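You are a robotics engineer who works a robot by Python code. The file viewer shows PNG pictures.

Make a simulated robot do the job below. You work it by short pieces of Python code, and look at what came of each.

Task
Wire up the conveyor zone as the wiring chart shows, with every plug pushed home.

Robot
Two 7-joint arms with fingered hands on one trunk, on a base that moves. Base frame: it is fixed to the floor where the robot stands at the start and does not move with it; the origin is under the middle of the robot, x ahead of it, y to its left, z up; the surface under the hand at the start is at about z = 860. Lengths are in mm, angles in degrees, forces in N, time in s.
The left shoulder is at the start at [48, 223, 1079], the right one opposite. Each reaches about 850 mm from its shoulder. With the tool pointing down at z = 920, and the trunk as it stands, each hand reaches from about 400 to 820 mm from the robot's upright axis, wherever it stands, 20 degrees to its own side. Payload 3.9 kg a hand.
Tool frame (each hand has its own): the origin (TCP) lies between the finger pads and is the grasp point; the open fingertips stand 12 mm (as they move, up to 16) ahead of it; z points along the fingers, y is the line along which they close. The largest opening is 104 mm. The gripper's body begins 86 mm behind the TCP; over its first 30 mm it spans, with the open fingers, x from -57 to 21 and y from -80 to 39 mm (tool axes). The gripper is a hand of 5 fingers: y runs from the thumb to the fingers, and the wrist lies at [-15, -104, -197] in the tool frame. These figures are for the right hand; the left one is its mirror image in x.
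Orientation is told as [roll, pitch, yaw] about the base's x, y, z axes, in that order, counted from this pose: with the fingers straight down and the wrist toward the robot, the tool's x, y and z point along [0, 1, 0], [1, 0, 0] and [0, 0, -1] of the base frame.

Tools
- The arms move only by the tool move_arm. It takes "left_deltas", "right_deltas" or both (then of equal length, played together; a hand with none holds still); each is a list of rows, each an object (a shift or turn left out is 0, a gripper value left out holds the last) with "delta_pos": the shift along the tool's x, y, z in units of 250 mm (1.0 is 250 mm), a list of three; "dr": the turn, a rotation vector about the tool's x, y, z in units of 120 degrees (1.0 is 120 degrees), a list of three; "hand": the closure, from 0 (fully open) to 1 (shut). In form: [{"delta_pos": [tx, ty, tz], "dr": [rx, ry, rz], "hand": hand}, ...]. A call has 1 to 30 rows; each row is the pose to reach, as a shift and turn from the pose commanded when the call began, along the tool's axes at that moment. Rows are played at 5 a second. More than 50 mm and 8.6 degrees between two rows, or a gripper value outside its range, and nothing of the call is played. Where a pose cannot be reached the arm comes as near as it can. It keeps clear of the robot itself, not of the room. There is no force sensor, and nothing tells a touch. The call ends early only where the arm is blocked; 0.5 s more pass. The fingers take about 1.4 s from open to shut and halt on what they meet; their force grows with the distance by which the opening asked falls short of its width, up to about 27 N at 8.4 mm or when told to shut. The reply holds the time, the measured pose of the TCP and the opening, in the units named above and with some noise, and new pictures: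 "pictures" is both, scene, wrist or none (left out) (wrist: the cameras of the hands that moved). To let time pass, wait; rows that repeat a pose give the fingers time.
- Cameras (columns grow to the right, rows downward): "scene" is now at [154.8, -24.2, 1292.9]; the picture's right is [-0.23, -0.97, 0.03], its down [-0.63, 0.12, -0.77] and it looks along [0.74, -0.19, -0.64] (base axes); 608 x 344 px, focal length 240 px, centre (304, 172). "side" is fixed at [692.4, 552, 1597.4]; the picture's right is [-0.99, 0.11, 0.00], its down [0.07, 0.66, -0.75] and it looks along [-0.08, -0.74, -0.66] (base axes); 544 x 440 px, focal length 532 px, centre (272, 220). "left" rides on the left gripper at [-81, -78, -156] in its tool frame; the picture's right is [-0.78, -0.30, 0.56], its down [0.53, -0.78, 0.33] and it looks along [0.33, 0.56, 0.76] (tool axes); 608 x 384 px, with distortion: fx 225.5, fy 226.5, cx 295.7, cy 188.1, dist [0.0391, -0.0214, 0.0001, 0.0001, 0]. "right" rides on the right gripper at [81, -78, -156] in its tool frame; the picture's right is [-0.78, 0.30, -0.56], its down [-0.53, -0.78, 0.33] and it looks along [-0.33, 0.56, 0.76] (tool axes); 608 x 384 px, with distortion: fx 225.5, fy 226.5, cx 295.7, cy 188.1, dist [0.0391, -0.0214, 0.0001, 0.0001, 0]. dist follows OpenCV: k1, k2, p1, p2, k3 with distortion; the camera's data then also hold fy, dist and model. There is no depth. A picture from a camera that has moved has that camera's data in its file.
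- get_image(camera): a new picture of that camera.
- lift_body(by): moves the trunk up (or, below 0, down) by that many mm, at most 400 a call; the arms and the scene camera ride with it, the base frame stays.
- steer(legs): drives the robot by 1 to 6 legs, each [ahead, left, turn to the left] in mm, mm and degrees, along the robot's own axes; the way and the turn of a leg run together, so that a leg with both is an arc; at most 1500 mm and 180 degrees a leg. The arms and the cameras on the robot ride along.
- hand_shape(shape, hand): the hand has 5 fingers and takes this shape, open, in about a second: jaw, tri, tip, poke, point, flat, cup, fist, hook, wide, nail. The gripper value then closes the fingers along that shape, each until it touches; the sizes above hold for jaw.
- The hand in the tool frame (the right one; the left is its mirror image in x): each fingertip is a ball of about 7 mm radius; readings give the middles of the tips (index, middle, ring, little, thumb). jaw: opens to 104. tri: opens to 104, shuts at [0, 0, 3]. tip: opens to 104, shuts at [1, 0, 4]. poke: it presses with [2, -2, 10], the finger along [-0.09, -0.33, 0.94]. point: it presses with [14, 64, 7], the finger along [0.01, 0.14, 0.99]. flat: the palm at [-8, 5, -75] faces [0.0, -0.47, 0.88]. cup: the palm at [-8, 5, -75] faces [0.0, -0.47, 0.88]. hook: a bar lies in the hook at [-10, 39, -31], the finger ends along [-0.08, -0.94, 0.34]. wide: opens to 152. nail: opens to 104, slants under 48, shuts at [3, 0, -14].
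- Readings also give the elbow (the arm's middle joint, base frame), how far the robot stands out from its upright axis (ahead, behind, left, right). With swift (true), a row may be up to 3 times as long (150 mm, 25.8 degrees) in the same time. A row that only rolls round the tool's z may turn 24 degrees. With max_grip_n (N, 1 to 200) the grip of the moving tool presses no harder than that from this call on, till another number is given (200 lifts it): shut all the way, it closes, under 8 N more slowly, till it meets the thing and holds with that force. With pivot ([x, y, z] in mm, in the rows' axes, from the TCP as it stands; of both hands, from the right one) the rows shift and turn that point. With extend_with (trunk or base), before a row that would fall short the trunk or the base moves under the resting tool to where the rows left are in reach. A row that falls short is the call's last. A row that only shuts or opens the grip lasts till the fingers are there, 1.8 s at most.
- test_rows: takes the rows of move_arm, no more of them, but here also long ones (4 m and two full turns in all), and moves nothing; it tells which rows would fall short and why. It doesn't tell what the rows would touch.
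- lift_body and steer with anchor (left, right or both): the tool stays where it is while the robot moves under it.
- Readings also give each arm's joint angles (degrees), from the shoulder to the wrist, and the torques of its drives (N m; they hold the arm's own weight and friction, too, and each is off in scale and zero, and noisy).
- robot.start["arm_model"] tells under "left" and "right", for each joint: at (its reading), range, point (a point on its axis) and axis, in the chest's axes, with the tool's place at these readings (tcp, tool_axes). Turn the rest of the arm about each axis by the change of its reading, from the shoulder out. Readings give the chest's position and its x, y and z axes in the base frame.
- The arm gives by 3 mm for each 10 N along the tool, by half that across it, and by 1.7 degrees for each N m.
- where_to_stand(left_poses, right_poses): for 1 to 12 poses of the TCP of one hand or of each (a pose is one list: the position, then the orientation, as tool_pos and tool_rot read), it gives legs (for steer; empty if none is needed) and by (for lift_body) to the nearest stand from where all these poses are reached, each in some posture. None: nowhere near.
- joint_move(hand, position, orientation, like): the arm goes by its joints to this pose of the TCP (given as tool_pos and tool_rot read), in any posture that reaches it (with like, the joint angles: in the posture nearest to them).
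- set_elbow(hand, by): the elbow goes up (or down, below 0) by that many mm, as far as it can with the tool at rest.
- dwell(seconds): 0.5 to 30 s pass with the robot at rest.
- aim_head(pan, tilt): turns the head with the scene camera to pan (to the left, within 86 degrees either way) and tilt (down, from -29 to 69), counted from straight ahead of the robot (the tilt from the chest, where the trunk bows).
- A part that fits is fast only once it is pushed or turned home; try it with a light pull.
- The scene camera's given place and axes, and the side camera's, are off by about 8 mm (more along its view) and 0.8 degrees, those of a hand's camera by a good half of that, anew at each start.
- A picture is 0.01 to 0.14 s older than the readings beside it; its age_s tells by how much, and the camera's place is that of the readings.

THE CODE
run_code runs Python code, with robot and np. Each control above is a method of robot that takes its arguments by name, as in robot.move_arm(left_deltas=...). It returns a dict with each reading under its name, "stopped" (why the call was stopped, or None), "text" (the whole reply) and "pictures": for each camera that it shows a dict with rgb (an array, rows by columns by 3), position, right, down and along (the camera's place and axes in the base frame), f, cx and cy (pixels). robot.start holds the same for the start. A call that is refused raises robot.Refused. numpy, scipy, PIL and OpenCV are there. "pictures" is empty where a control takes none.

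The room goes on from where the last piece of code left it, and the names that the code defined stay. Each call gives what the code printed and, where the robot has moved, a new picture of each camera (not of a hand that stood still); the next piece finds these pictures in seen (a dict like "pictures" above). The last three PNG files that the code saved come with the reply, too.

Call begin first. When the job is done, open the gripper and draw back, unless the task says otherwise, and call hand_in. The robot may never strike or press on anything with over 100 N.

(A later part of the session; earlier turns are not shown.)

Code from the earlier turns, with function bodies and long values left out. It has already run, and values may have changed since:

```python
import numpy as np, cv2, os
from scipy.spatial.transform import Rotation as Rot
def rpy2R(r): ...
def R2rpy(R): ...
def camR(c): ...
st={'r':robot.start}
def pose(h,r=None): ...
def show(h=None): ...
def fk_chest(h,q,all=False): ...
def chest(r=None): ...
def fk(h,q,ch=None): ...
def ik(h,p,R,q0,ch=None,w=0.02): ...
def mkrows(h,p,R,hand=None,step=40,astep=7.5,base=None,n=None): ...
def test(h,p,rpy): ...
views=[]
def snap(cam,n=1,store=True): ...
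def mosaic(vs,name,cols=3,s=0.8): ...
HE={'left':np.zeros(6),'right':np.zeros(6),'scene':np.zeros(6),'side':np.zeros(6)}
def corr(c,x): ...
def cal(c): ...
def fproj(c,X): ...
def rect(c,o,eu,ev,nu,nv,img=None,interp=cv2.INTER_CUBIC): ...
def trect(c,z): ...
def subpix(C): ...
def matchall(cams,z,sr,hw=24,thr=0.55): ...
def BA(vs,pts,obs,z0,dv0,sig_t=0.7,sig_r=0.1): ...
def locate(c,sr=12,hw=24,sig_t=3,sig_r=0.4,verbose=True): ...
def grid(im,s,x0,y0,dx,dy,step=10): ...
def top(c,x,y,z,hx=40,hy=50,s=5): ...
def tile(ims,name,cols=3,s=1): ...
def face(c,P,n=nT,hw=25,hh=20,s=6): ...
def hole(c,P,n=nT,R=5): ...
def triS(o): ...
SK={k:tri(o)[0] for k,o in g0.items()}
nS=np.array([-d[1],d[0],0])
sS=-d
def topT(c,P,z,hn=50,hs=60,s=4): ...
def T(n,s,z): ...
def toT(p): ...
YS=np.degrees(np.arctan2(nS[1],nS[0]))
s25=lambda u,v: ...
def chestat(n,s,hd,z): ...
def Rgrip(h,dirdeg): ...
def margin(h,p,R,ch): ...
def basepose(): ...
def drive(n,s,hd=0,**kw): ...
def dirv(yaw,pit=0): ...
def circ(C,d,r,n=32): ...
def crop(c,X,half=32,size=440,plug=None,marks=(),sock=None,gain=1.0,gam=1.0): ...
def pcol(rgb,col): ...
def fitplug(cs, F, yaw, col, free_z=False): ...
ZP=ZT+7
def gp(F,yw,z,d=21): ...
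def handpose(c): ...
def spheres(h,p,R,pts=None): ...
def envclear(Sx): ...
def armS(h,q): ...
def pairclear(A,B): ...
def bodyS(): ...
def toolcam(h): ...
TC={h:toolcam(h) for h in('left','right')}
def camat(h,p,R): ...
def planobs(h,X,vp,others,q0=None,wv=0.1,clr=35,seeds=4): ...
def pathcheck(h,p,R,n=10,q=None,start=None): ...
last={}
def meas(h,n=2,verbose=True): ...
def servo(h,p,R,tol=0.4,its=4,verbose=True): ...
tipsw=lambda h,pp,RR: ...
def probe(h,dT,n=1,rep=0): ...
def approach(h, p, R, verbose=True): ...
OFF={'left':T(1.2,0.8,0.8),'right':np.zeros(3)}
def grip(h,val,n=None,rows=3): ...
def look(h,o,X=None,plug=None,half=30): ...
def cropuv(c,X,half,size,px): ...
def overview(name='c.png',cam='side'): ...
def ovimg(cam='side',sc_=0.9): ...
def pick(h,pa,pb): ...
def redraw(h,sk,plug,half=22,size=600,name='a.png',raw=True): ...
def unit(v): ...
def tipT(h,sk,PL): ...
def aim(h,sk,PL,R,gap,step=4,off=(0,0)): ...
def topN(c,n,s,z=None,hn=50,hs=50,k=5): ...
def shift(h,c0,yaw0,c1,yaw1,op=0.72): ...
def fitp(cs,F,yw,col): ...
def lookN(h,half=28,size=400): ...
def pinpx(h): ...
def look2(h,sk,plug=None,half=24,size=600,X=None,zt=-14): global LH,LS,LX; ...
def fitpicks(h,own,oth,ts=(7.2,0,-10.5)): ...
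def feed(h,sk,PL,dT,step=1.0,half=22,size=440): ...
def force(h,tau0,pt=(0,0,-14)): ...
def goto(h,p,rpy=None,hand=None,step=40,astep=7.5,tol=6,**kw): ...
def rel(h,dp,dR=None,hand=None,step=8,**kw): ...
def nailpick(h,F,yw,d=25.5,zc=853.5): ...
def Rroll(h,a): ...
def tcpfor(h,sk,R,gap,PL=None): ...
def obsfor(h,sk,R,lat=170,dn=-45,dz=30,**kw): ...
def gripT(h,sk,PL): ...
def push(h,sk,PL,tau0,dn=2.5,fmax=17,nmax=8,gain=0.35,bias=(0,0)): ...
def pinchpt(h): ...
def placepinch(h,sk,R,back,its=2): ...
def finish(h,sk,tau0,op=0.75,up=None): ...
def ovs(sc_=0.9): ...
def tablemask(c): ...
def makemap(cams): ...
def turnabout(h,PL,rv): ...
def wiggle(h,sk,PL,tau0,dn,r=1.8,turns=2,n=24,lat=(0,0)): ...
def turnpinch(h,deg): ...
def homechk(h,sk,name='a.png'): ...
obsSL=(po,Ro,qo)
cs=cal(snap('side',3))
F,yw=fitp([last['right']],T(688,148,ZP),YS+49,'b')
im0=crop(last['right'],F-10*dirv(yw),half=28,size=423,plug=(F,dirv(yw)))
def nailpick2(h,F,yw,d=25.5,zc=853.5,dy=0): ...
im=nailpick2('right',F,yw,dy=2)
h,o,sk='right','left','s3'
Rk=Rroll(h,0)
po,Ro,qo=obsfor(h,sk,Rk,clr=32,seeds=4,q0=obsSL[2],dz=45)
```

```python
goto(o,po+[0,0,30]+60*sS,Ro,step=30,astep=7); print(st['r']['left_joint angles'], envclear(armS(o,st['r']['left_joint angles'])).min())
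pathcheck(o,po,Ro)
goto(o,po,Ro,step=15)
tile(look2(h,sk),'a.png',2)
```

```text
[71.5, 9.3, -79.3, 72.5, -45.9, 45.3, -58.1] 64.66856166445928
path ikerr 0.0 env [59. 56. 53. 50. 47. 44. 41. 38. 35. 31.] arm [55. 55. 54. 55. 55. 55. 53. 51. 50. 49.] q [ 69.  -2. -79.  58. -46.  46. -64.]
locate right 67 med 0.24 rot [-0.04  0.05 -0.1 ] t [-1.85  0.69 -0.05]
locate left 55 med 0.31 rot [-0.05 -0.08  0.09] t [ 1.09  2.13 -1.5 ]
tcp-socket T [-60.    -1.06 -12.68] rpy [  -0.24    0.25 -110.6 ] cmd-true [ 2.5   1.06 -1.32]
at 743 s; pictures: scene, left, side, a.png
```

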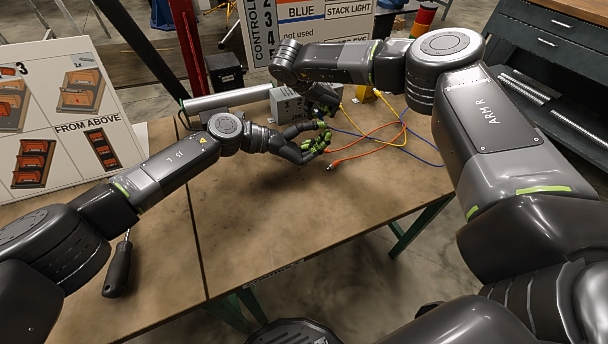

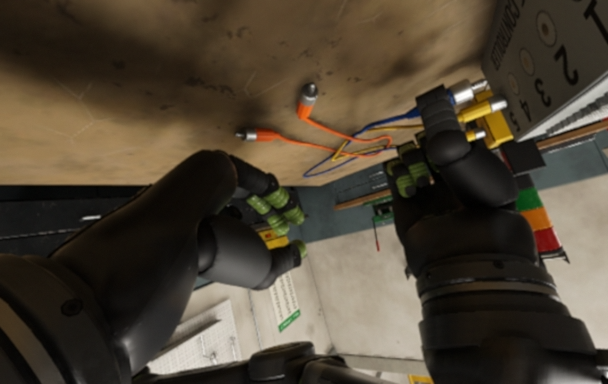

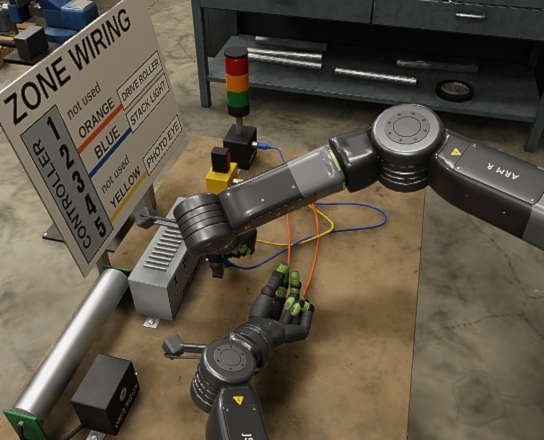

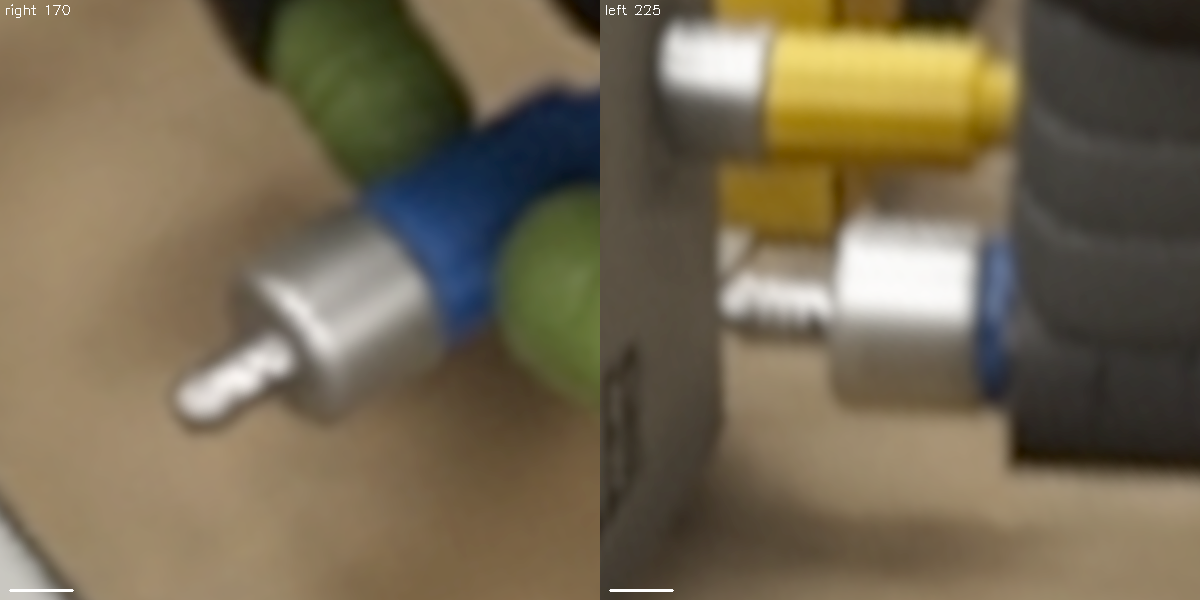

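```python
PL=fitpicks(h,[(203,402),(286,351),(402,276)],[(148,304),(236,313),(372,317)]); print(tipT(h,sk,PL))
pp,RR=handpose(last[h]); tile([crop(last[k],LX,half=LH,size=LS,plug=(pp+RR@PL[0],RR@PL[1]),gam=0.7) for k in (h,o)],'a.png',2)
```

```text
F [ 28.27  -3.44 -14.19] d [1.   0.04 0.03] res 1.76 dirT [ 1.   -0.05 -0.03]
[-22.17   1.8    1.12]
at 743 s; pictures: a.png
```

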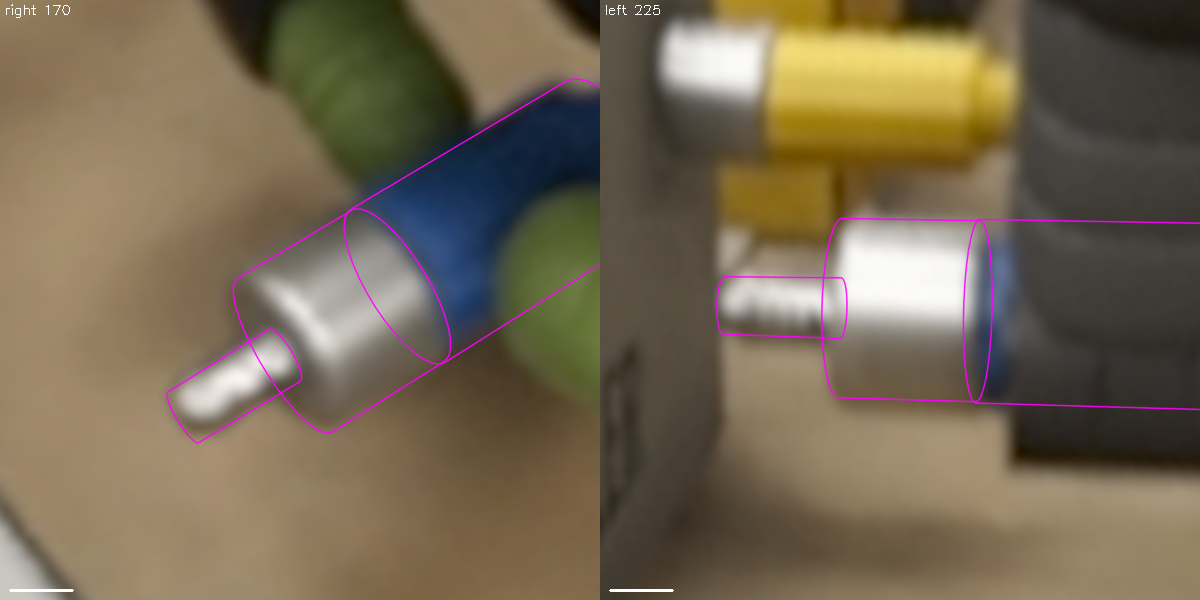

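```python
turnabout(h,PL,np.array([0,0,2.5])-1.3*sS)
ims=feed(h,sk,PL,(11,-1.8,-1.1),step=3)
t=tipT(h,sk,PL); ims+=feed(h,sk,PL,(-3.5-t[0],-t[1]*0.7,-t[2]*0.7),step=2)
tau0=np.array(st['r'][h+'_joint torques']); 
ims+=[crop(last[o],SK[sk]-nS*5,half=16,size=440,gam=0.6,sock=SK[sk]),crop(last[o],SK[sk]-nS*5,half=16,size=440,gam=0.6)]
tile(ims,'a.png',2)
```

```text
(11, -1.8, -1.1) tip-socket [-9.93  1.32 -1.68] cmd-true [ 1.2  -0.34  0.58] w 7.6 rpy [   1.38   -0.04 -108.31]
(np.float64(6.433356275622442), np.float64(-0.9253896889449637), np.float64(1.1768720490060331)) tip-socket [-5.26  1.4  -0.15] cmd-true [ 2.98 -1.32  0.18] w 7.6 rpy [   1.3     0.02 -108.26]
at 747 s; pictures: scene, right, side, a.png
```

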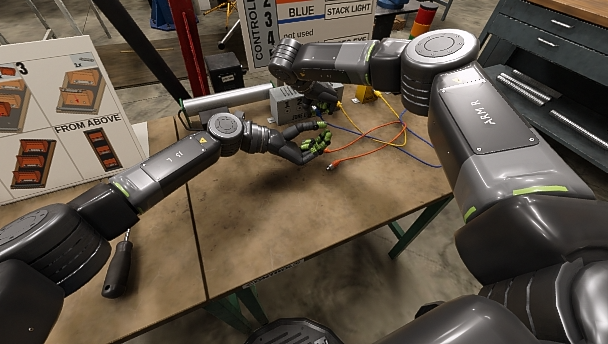

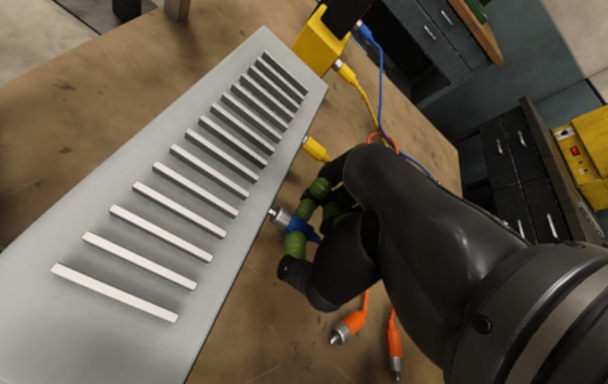

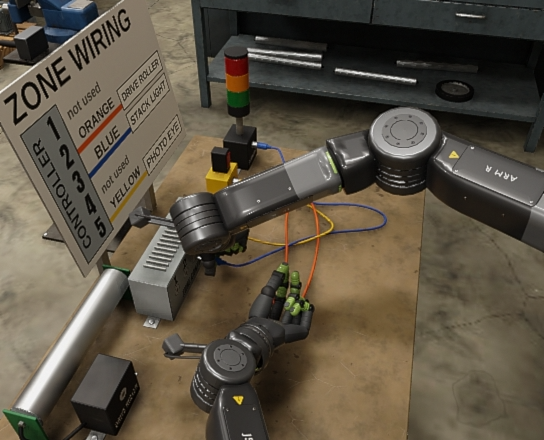

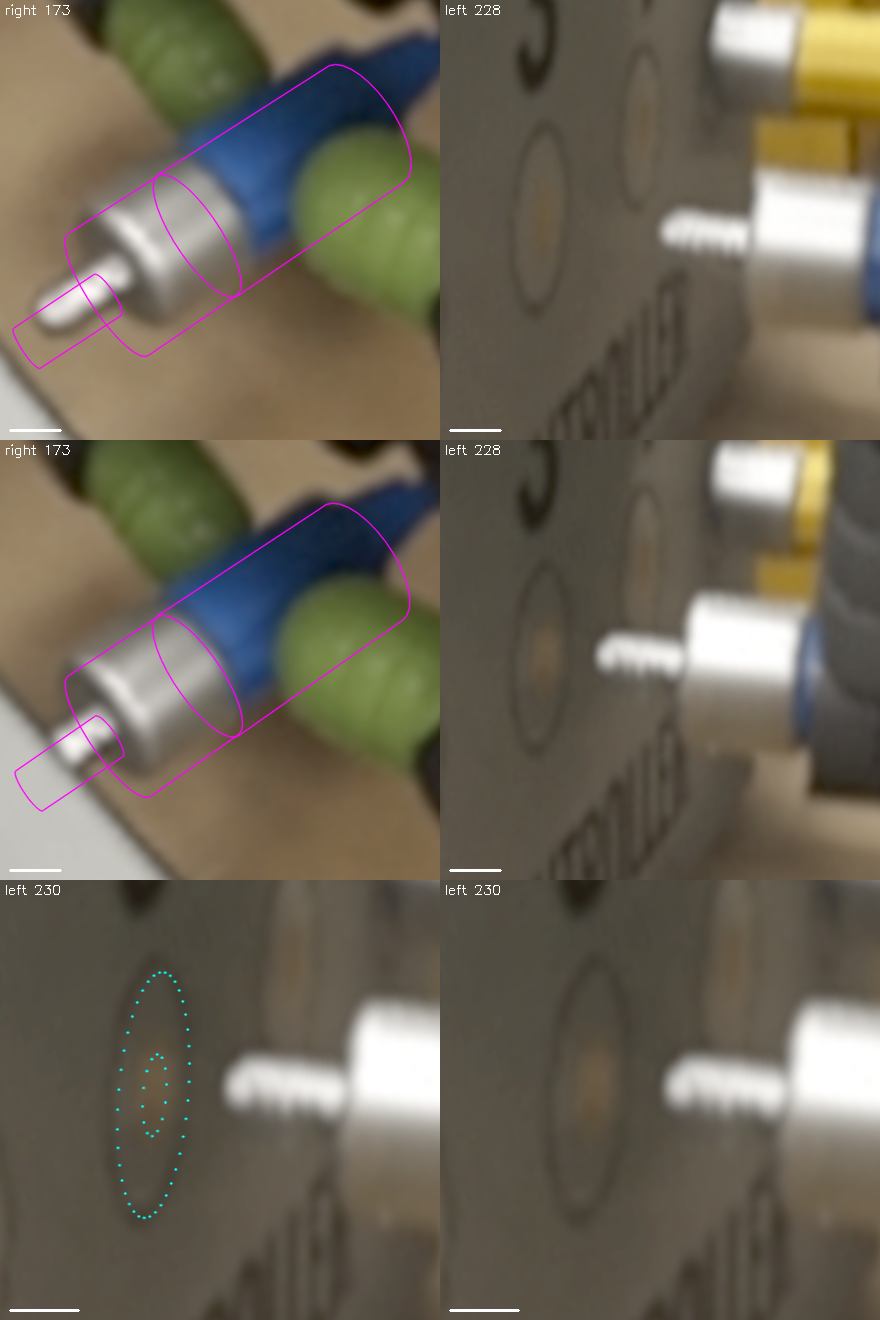

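```python
print(np.array(st['r']['right_fingertips'])[[0,4]].tolist())
tile(look2(h,sk,plug=PL),'b.png',2); print(np.array(st['r']['right_fingertips'])[[0,4]].tolist())
tile([crop(last[k],LX,half=LH,size=LS,gam=0.7) for k in (h,o)],'a.png',2)
```

```text
[[3.4, 10.1, -13.2], [3.6, -13.1, -15.0]]
locate right 54 med 0.26 rot [ 0.01  0.09 -0.02] t [-1.92  1.36 -1.27]
locate left 60 med 0.26 rot [-0.08 -0.05  0.07] t [ 1.09  2.09 -1.62]
tcp-socket T [-42.2   -3.35 -15.78] rpy [   1.31   -0.02 -108.22] cmd-true [ 2.63 -1.01  1.01]
[[3.4, 10.1, -13.2], [3.6, -13.1, -15.0]]
at 748 s; pictures: scene, side, b.png, a.png
```

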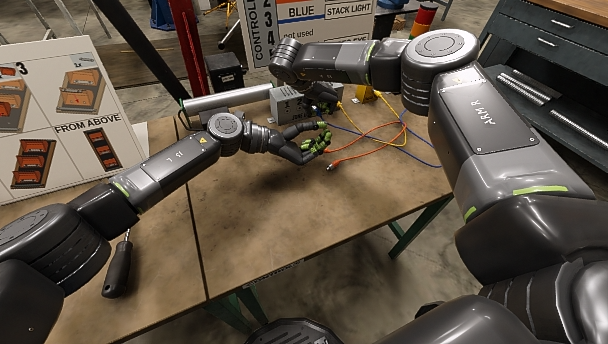

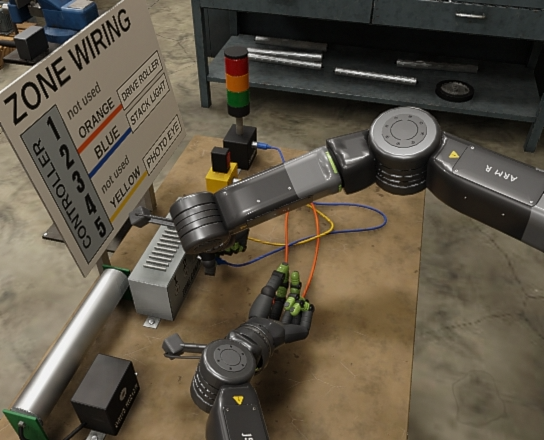

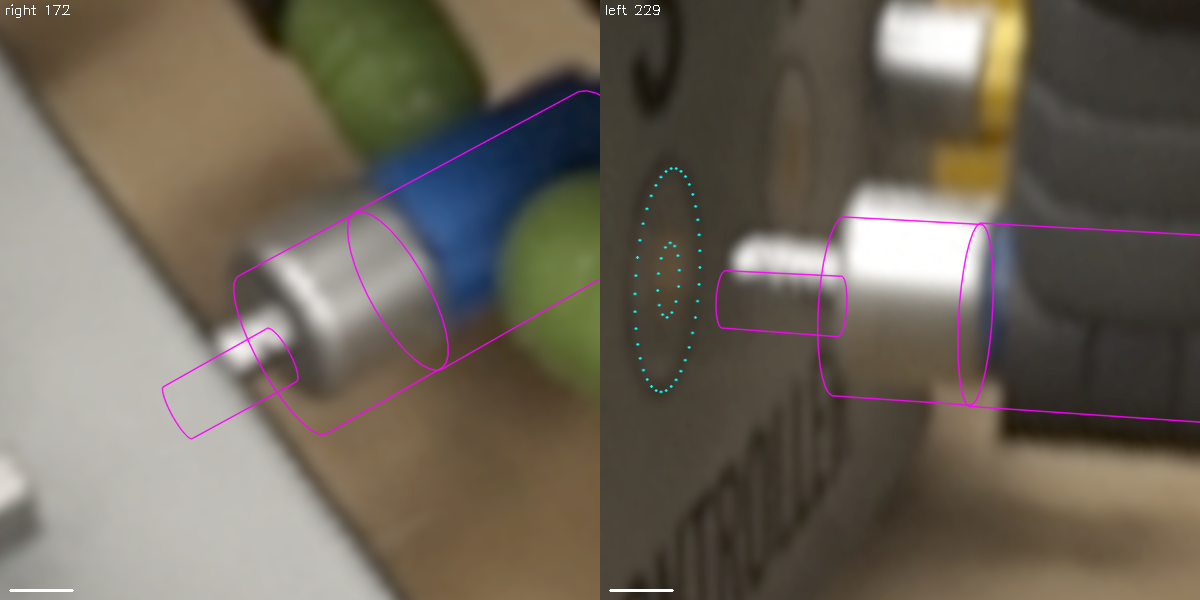

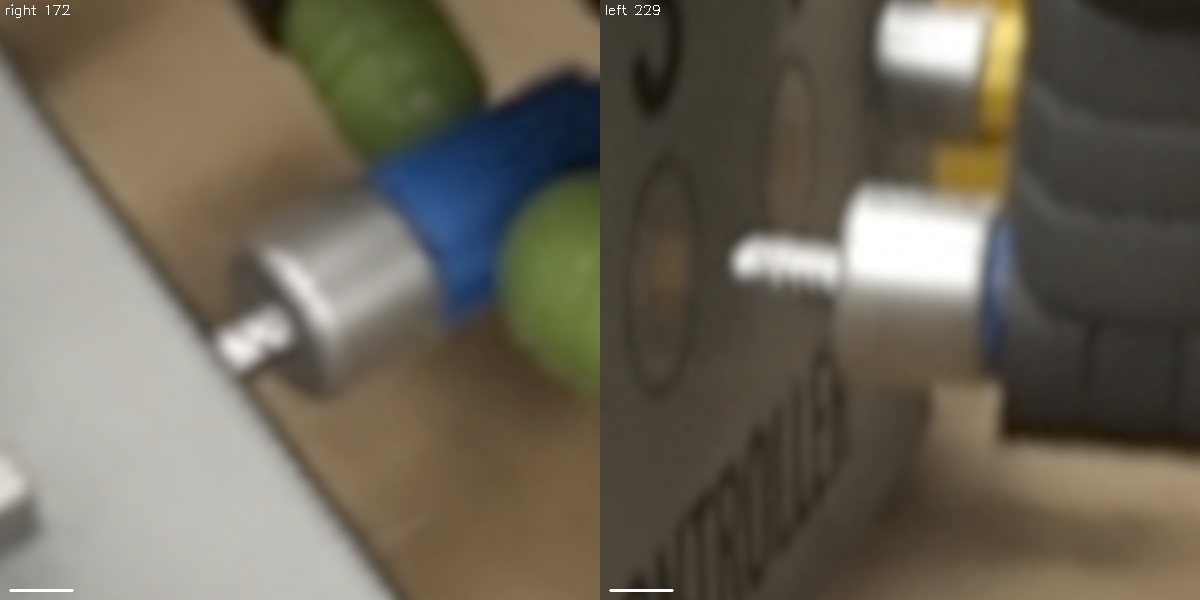

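```python
for c in views[-14:]:
    if c['cam']=='right':
        rd=c['rd']; R=rpy2R(rd['right_tool_rot']); print(c['id'],R.T@(c['position']-np.array(rd['right_tool_pos'])), rd['right_tool_pos'])
```

```text
340 [  80.82  -76.74 -154.93] [675.8, -113.1, 902.0]
342 [  80.    -75.87 -154.87] [678.3, -112.7, 873.1]
343 [  82.94  -75.94 -155.98] [675.4, -114.4, 854.7]
344 [  80.92  -76.97 -154.65] [676.8, -113.2, 869.5]
345 [  84.03  -77.59 -154.39] [704.0, -107.9, 897.8]
347 [  81.84  -77.22 -156.85] [713.3, -113.1, 894.6]
349 [  83.47  -77.02 -156.31] [719.6, -116.5, 896.6]
351 [  83.15  -76.8  -157.32] [720.0, -116.9, 895.9]
at 748 s; pictures: none, as the robot has not moved
```

```python
handpose_old=handpose
def handpose(c):
    h=c['cam']; c0=cal(camat(h,np.zeros(3),np.eye(3))); R=camR(c)@camR(c0).T
    return c['position']-R@c0['position'],R
print(TC['right'][0], handpose(last[h])[0]-handpose_old(last[h])[0], R2rpy(handpose(last[h])[1]))
PL=fitpicks(h,[None,(284,325),(405,250)],[(160,266),(242,285),(380,293)]); print(tipT(h,sk,PL))
pp,RR=handpose(last[h]); tile([crop(last[k],LX,half=LH,size=LS,plug=(pp+RR@PL[0],RR@PL[1]),gam=0.7,sock=SK[sk] if k==o else None) for k in (h,o)],'a.png',2)
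```

```text
[  78.26  -74.9  -158.38] [ 4.13  0.14 -0.24] [   1.01   -0.27 -108.37]
F [ 23.62  -1.49 -16.98] d [ 1.   -0.01 -0.01] res 2.16 dirT [1.   0.05 0.03]
[-5.65  1.09  1.66]
at 748 s; pictures: a.png
```

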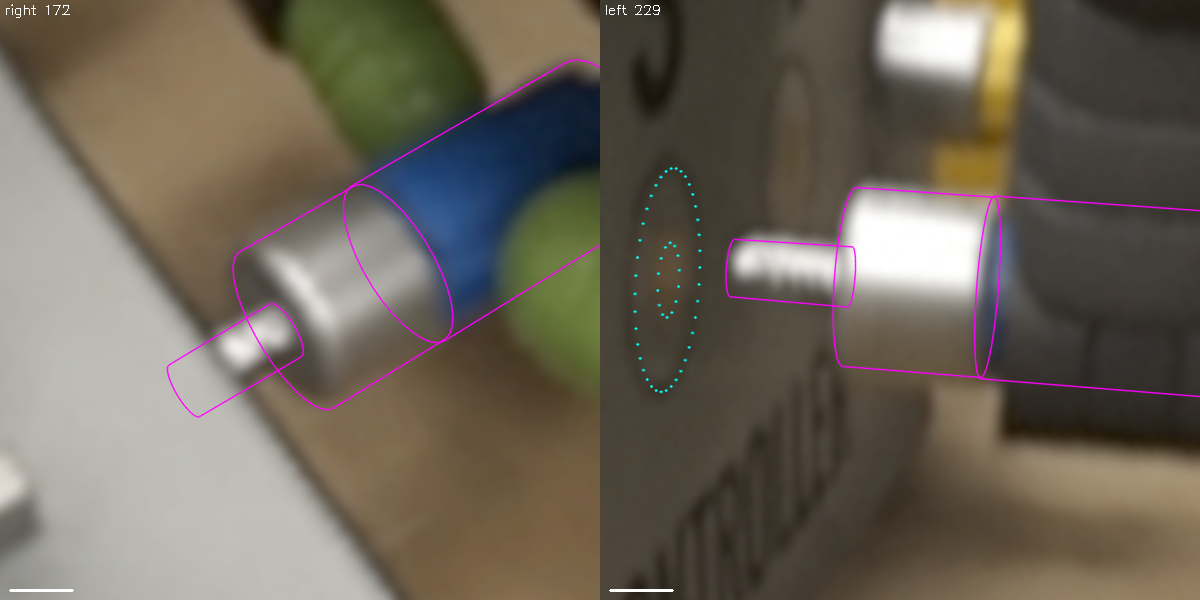

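```python
CT={}
for k in ('left','right'):
    ts=[];Ms=[]
    for c in views:
        if c['cam']==k and k+'_tool_pos' in c.get('rd',{}):
            p,R=pose(k,c['rd']); c0=cal(c); t=R.T@(c0['position']-p)
            ts.append(t); Ms.append(R.T@camR(c0))
    ts=np.array(ts); m=np.median(ts,0); ok=np.linalg.norm(ts-m,axis=1)<5
    CT[k]=(ts[ok].mean(0),Rot.from_matrix(np.array(Ms)[ok]).mean().as_matrix()); print(k,ok.sum(),len(ok),CT[k][0],ts[ok].std(0),TC[k][0],HE[k], np.degrees(Rot.from_matrix(CT[k][1].T@TC[k][1]).as_rotvec()))
def handpose(c):
    t,M=CT[c['cam']]; R=camR(c)@M.T
    return c['position']-R@t,R
print(handpose(last[h])[0]-handpose_old(last[h])[0], R2rpy(handpose(last[h])[1]))
PL=fitpicks(h,[None,(284,325),(405,250)],[(160,266),(242,285),(380,293)]); print(tipT(h,sk,PL))
```

```text
left 188 188 [ -87.4   -75.75 -155.44] [0.98 1.18 0.89] [ -85.67  -76.78 -154.94] [-0.01  0.01 -0.    6.15 -4.29 -0.1 ] [0.06 0.06 0.21]
right 127 127 [  79.26  -76.06 -156.97] [0.85 0.77 0.84] [  78.26  -74.9  -158.38] [-0.   -0.    0.    3.13 -0.24  0.71] [ 0.08 -0.13 -0.02]
[ 1.03 -1.17  1.65] [   1.35   -0.06 -108.28]
F [ 26.21  -3.73 -14.89] d [ 1.   -0.01 -0.01] res 2.16 dirT [1.   0.05 0.03]
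[-5.65  1.09  1.66]
at 748 s; pictures: none, as the robot has not moved
```

```python
turnabout(h,PL,np.array([0,0,-1.0])+1.8*sS)
ims=feed(h,sk,PL,(3,-1.0,-1.3),step=1.5)
tau0=np.array(st['r'][h+'_joint torques'])
pp,RR=handpose(last[h])
ims+=[crop(last[o],SK[sk]-nS*5,half=16,size=440,gam=0.6,sock=SK[sk],plug=(pp+RR@PL[0],RR@PL[1])),crop(last[o],SK[sk]-nS*5,half=16,size=440,gam=0.6)]
tile(ims,'a.png',2)
```

```text
(3, -1.0, -1.3) tip-socket [-2.51 -0.1  -0.4 ] cmd-true [ 1.17  0.09 -0.09] w 7.6 rpy [  -0.77   -0.02 -109.  ]
at 750 s; pictures: scene, side, a.png
```

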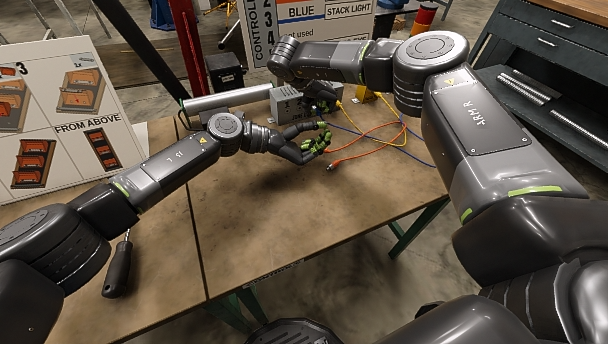

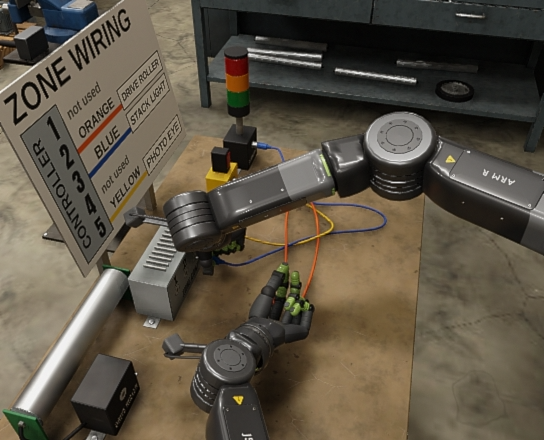

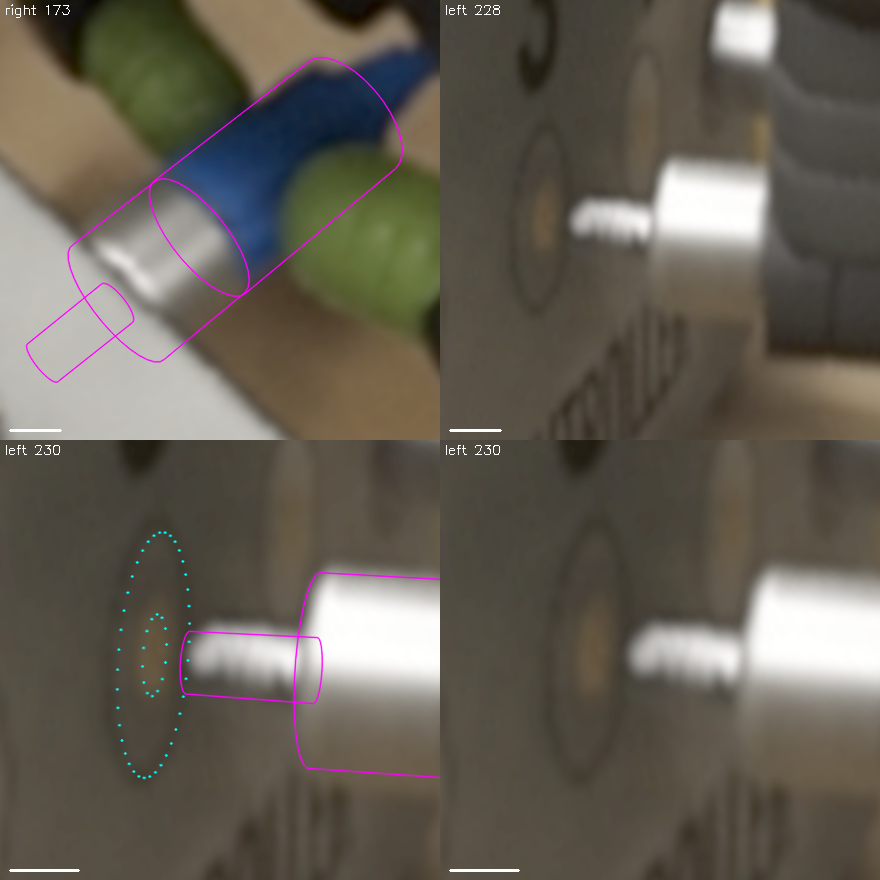

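```python
ims=feed(h,sk,PL,(3.5,0,0.3),size=400); print(force(h,tau0),np.array(st['r'][h+'_fingertips'])[[0,4]].tolist())
ims+=feed(h,sk,PL,(3,0,0),size=400); print(force(h,tau0),np.array(st['r'][h+'_fingertips'])[[0,4]].tolist())
tile(ims,'a.png',2)
```

```text
(3.5, 0, 0.3) tip-socket [ 0.59 -0.03  0.17] cmd-true [ 1.57 -0.   -0.36] w 7.8 rpy [  -0.77    0.   -109.03]
[-0.4   0.02  0.02] [[3.4, 10.1, -13.2], [1.4, -12.8, -14.7]]
(3, 0, 0) tip-socket [ 3.09  0.19 -0.12] cmd-true [ 2.07 -0.24 -0.07] w 7.8 rpy [  -0.76   -0.03 -109.06]
[ 4.99  1.02 -1.17] [[3.4, 10.1, -13.2], [1.3, -13.7, -16.1]]
at 753 s; pictures: scene, right, side, a.png
```

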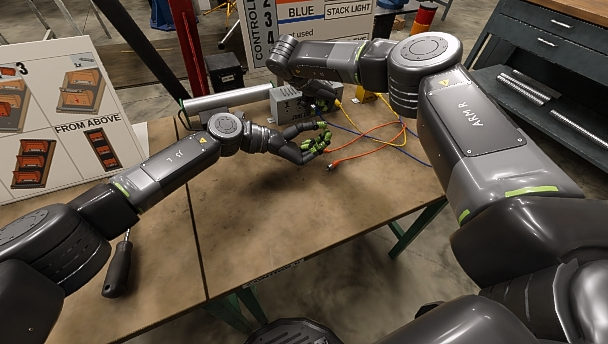

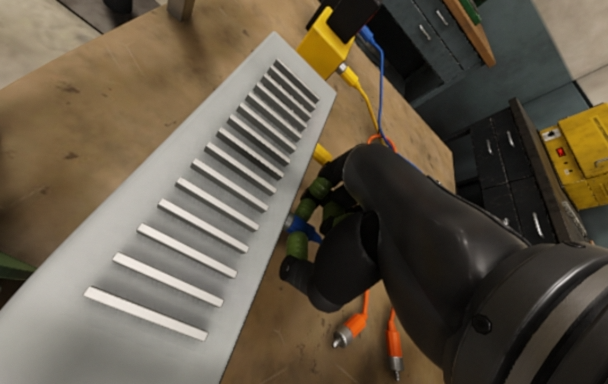

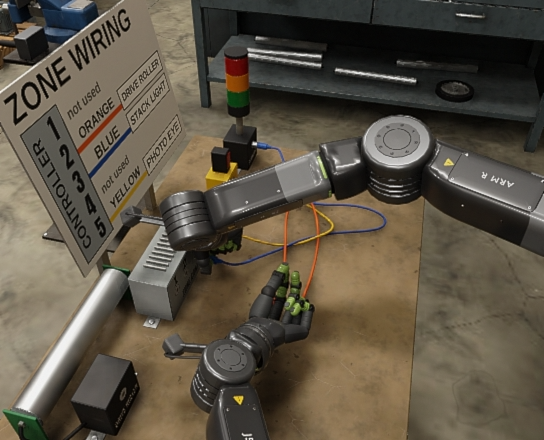

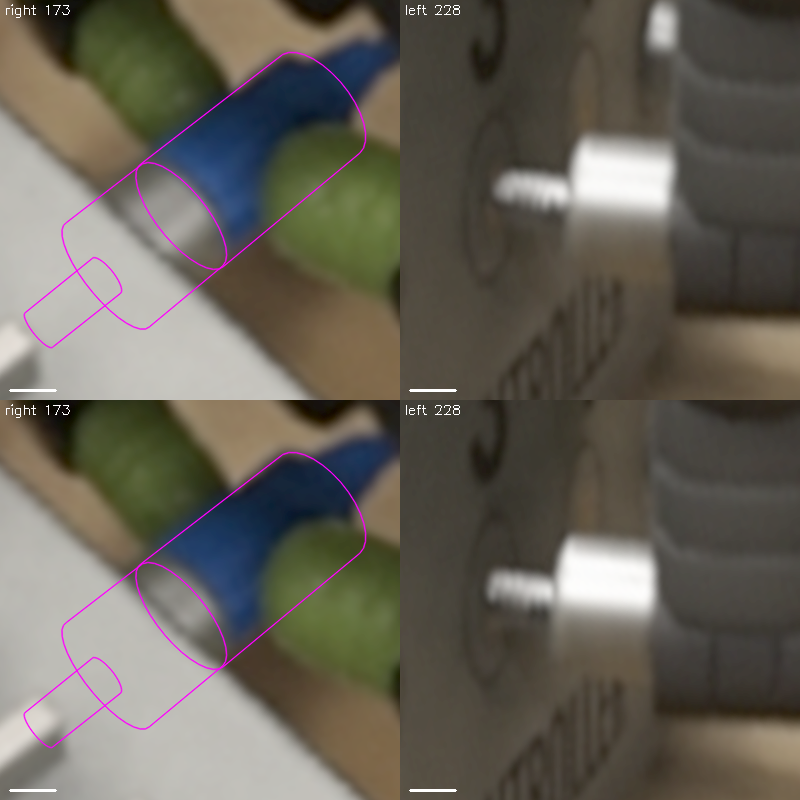

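```python
turnpinch(h,4); grip(h,1,13,2); turnpinch(h,3); grip(h,1,18,2); print(force(h,tau0))
ims=wiggle(h,sk,PL,tau0,2.5,r=1.5)
ims+=wiggle(h,sk,PL,tau0,2.5,r=1.5)
tile(ims,'a.png',2)
```

```text
right width 7.7 [[3.4, 10.1, -13.2], [-7.9, -2.7, -57.9], [2.1, -13.1, -15.9]]
right width 6.3 [[3.7, 9.4, -12.3], [-7.9, -2.7, -57.9], [1.3, -13.3, -15.5]]
[ 2.88 -2.62 -1.11]
(0, 0, 0) tip-socket [ 5.58 -2.75  0.5 ] cmd-true [ 2.37 -1.32 -0.62] w 6.3 rpy [  -0.64   -0.23 -116.04]
    F [ 7.59 -3.55 -1.66] [[3.2, 8.5, -13.1], [2.4, -13.4, -16.1]]
(0, 0, 0) tip-socket [ 6.84 -3.07  0.  ] cmd-true [ 3.62 -1.03 -0.14] w 6.2 rpy [  -0.66   -0.24 -116.1 ]
    F [13.5  -3.96 -2.74] [[3.2, 8.5, -13.1], [2.4, -12.7, -14.9]]
at 768 s; pictures: scene, right, side, a.png
```

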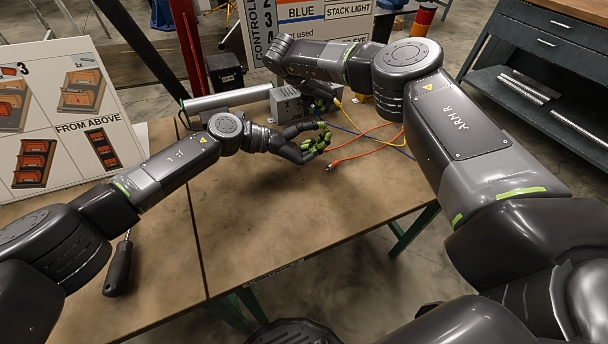

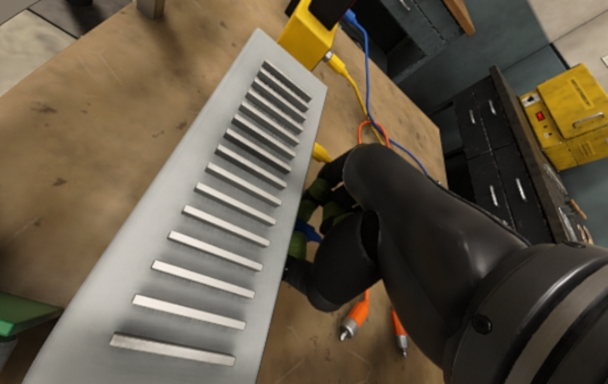

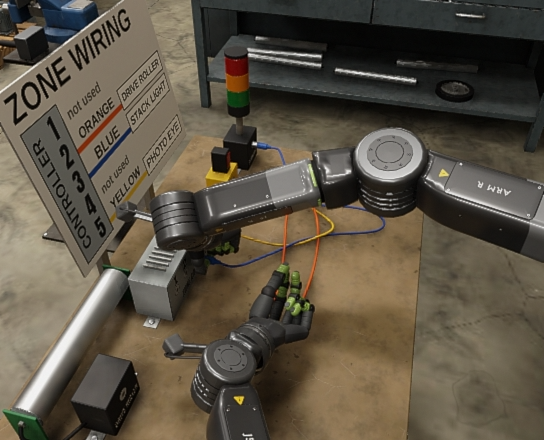

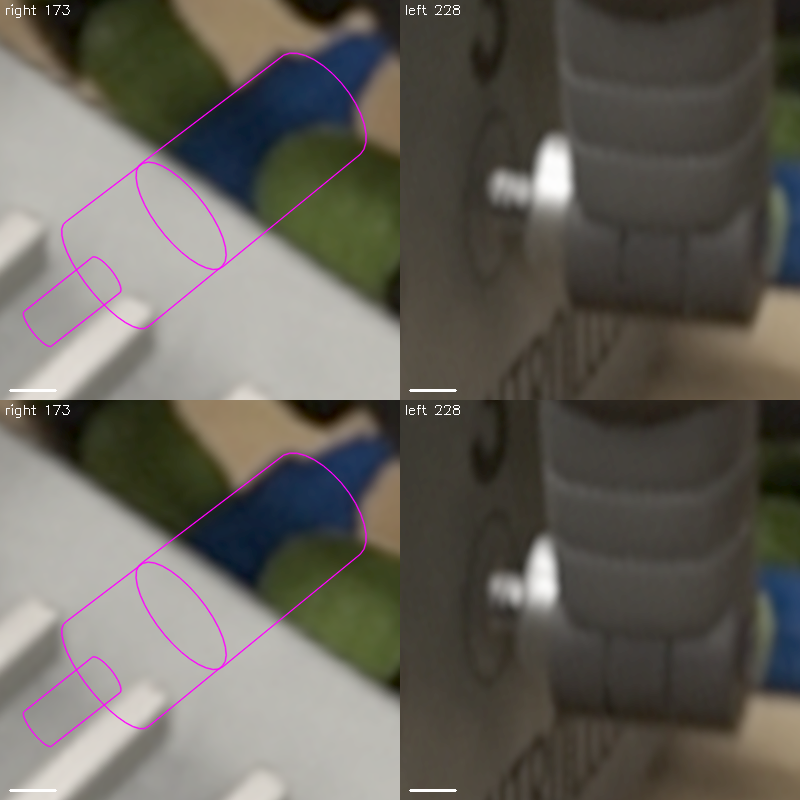

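```python
turnpinch(h,-2.5); print(force(h,tau0))
ims=wiggle(h,sk,PL,tau0,1.5,r=1.6,lat=(0.5,0.8))
ims+=wiggle(h,sk,PL,tau0,1.0,r=1.6,lat=(0,0))
tile(ims,'a.png',2)
```

```text
[12.04 -4.21 -2.65]
(0, 0, 0) tip-socket [ 8.14 -1.44  0.45] cmd-true [ 3.77 -0.71  0.19] w 6.2 rpy [  -0.68   -0.26 -113.62]
    F [12.87 -3.46 -2.54] [[3.2, 8.5, -13.1], [3.3, -13.7, -14.7]]
(0, 0, 0) tip-socket [ 9.69 -1.03  0.53] cmd-true [ 3.21 -1.09  0.14] w 6.3 rpy [  -0.66   -0.28 -113.58]
    F [13.06 -3.49 -2.87] [[4.2, 8.7, -13.9], [2.8, -14.7, -14.8]]
at 780 s; pictures: scene, side, a.png
```

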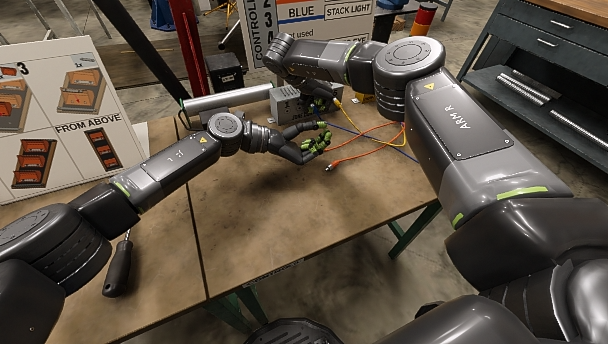

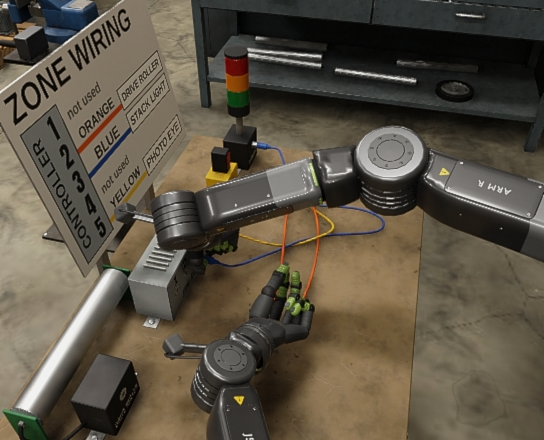

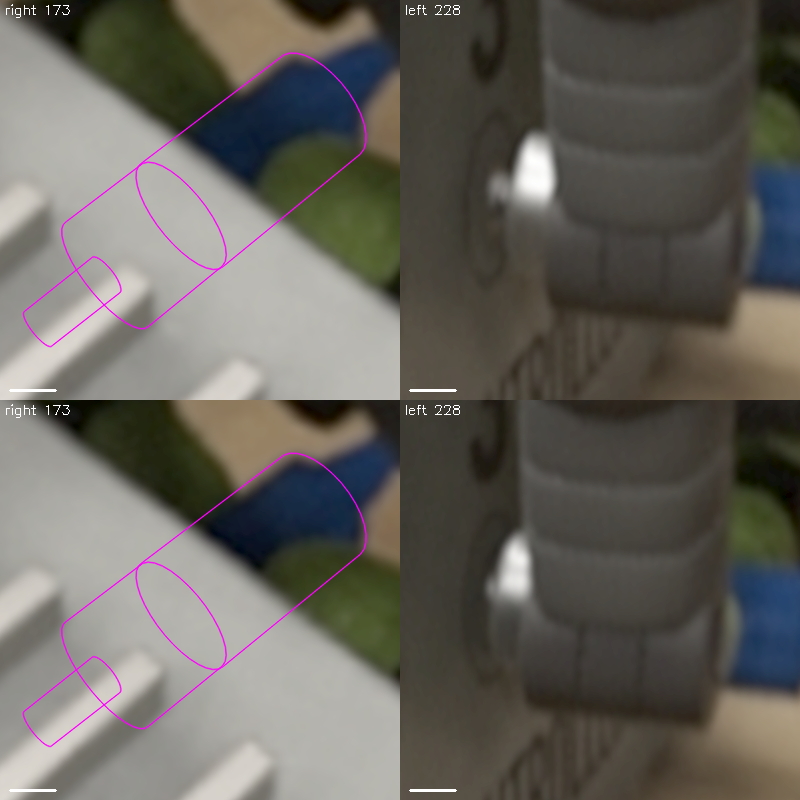

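```python
ims=wiggle(h,sk,PL,tau0,2.0,r=1.5,lat=(0.3,0.3))
ims+=wiggle(h,sk,PL,tau0,1.5,r=1.4,lat=(0,0))
tile(ims,'b.png',2); homechk(h,sk)
```

```text
(0, 0, 0) tip-socket [11.28 -1.48  0.9 ] cmd-true [ 3.63 -0.34  0.04] w 6.4 rpy [  -0.69   -0.27 -113.59]
    F [13.51 -3.46 -2.75] [[4.2, 8.7, -13.9], [3.4, -12.1, -15.3]]
(0, 0, 0) tip-socket [12.38 -1.02  1.64] cmd-true [ 4.03 -0.84 -0.69] w 6.1 rpy [  -0.67   -0.32 -113.66]
    F [14.29 -3.91 -4.44] [[3.8, 8.9, -13.0], [3.4, -12.1, -15.3]]
at 791 s; pictures: scene, side, b.png, a.png
```

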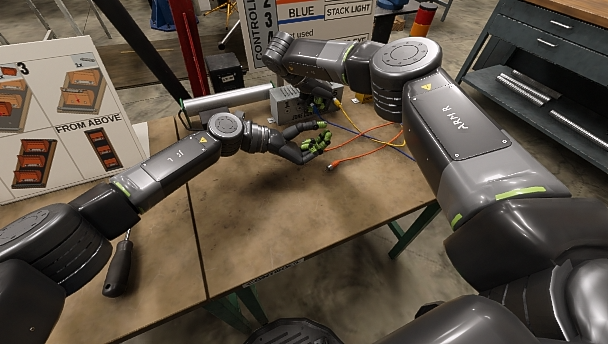

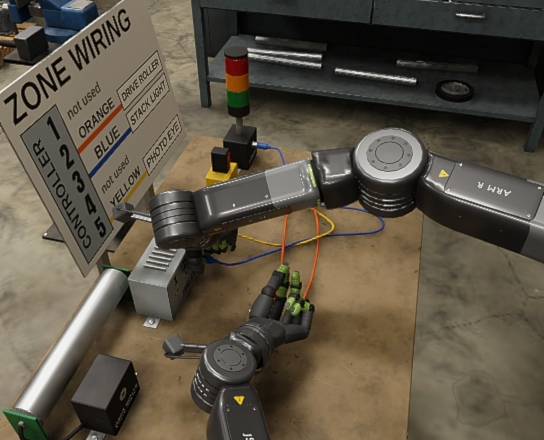

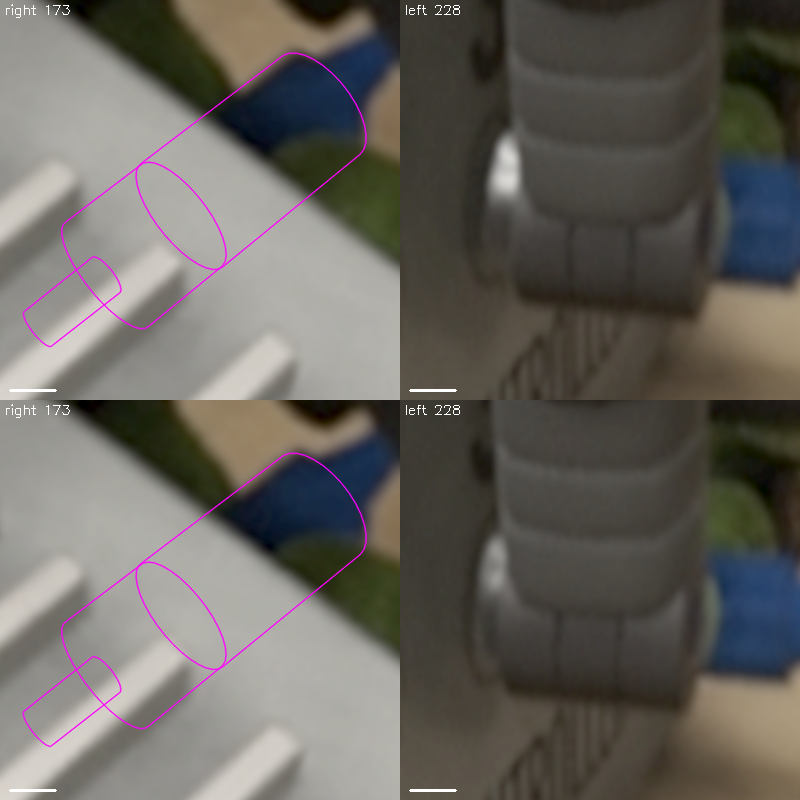

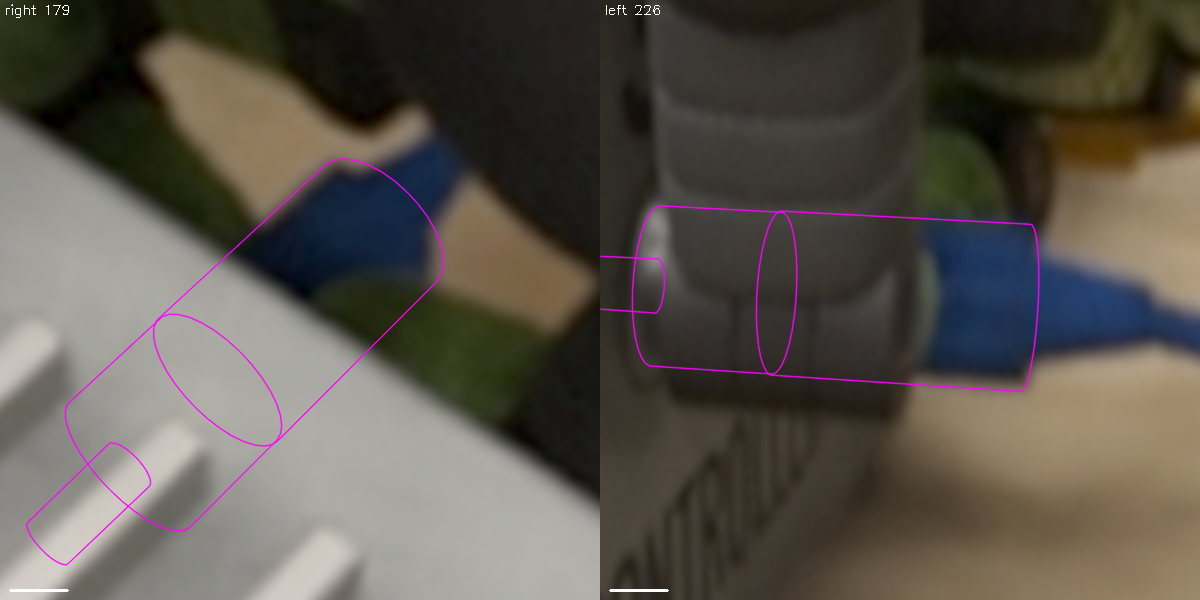

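```python
b0=crop(last[o],SK[sk]-nS*22,half=26,size=600,gam=0.7,plug=(SK[sk],nS))
ims=wiggle(h,sk,PL,tau0,2.0,r=1.2,lat=(0,0.3))
b1=crop(last[o],SK[sk]-nS*22,half=26,size=600,gam=0.7,plug=(SK[sk],nS))
tile([b0,b1],'a.png',2)
```

```text
(0, 0, 0) tip-socket [13.4  -1.05  2.1 ] cmd-true [ 5.01 -0.88 -0.83] w 5.6 rpy [  -0.64   -0.32 -113.78]
    F [19.26 -3.87 -5.3 ] [[3.8, 8.9, -13.0], [1.7, -12.8, -14.9]]
at 797 s; pictures: scene, side, a.png
```

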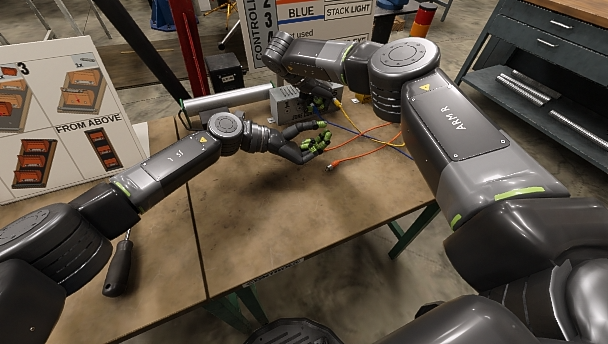

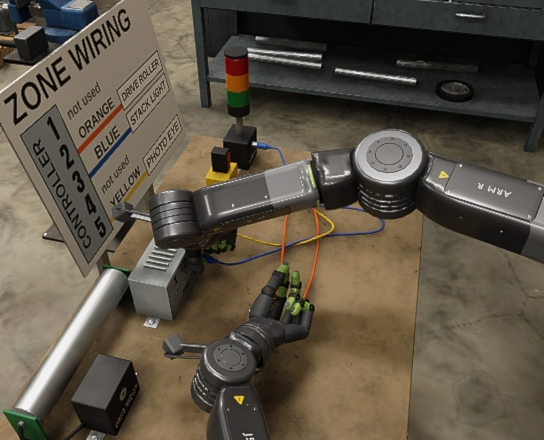

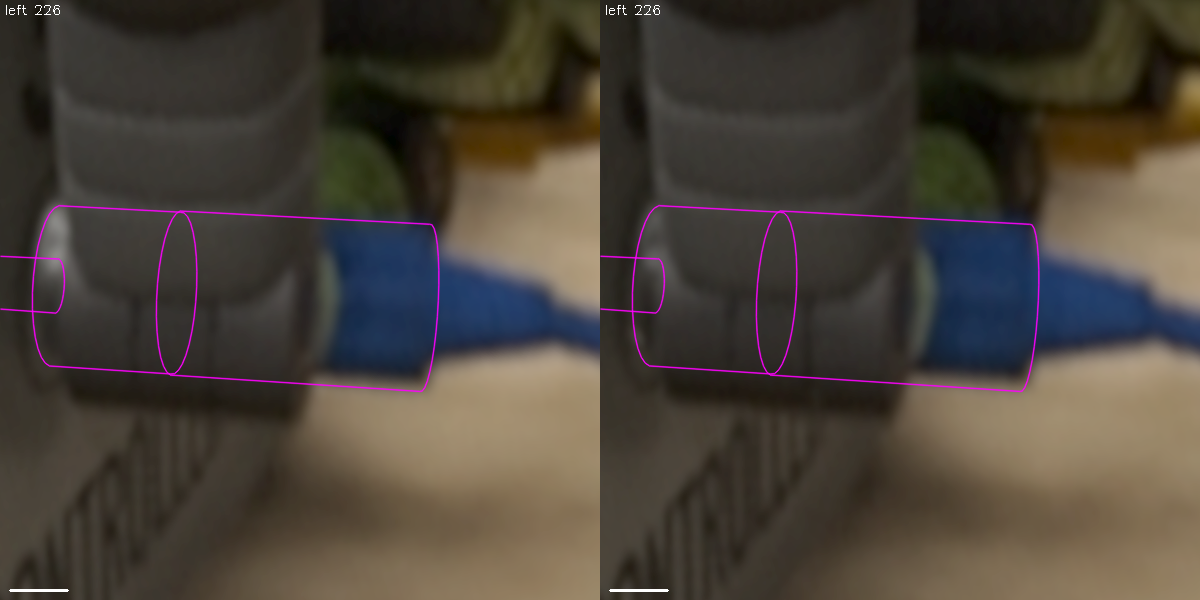

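```python
finish(h,sk,tau0,op=0.77)
```

```text
pull [-7.22 -3.53 -0.02]
right width 24.2 [[2.3, 19.4, -12.4], [-8.1, -4.1, -47.4], [1.8, -20.6, -14.6]]
locate right 73 med 0.26 rot [ 0.03  0.02 -0.06] t [-0.91 -0.13  0.68]
locate left 70 med 0.25 rot [-0.03 -0.1   0.2 ] t [-0.2   1.22 -1.59]
at 805 s; pictures: scene, right, side, a.png
```

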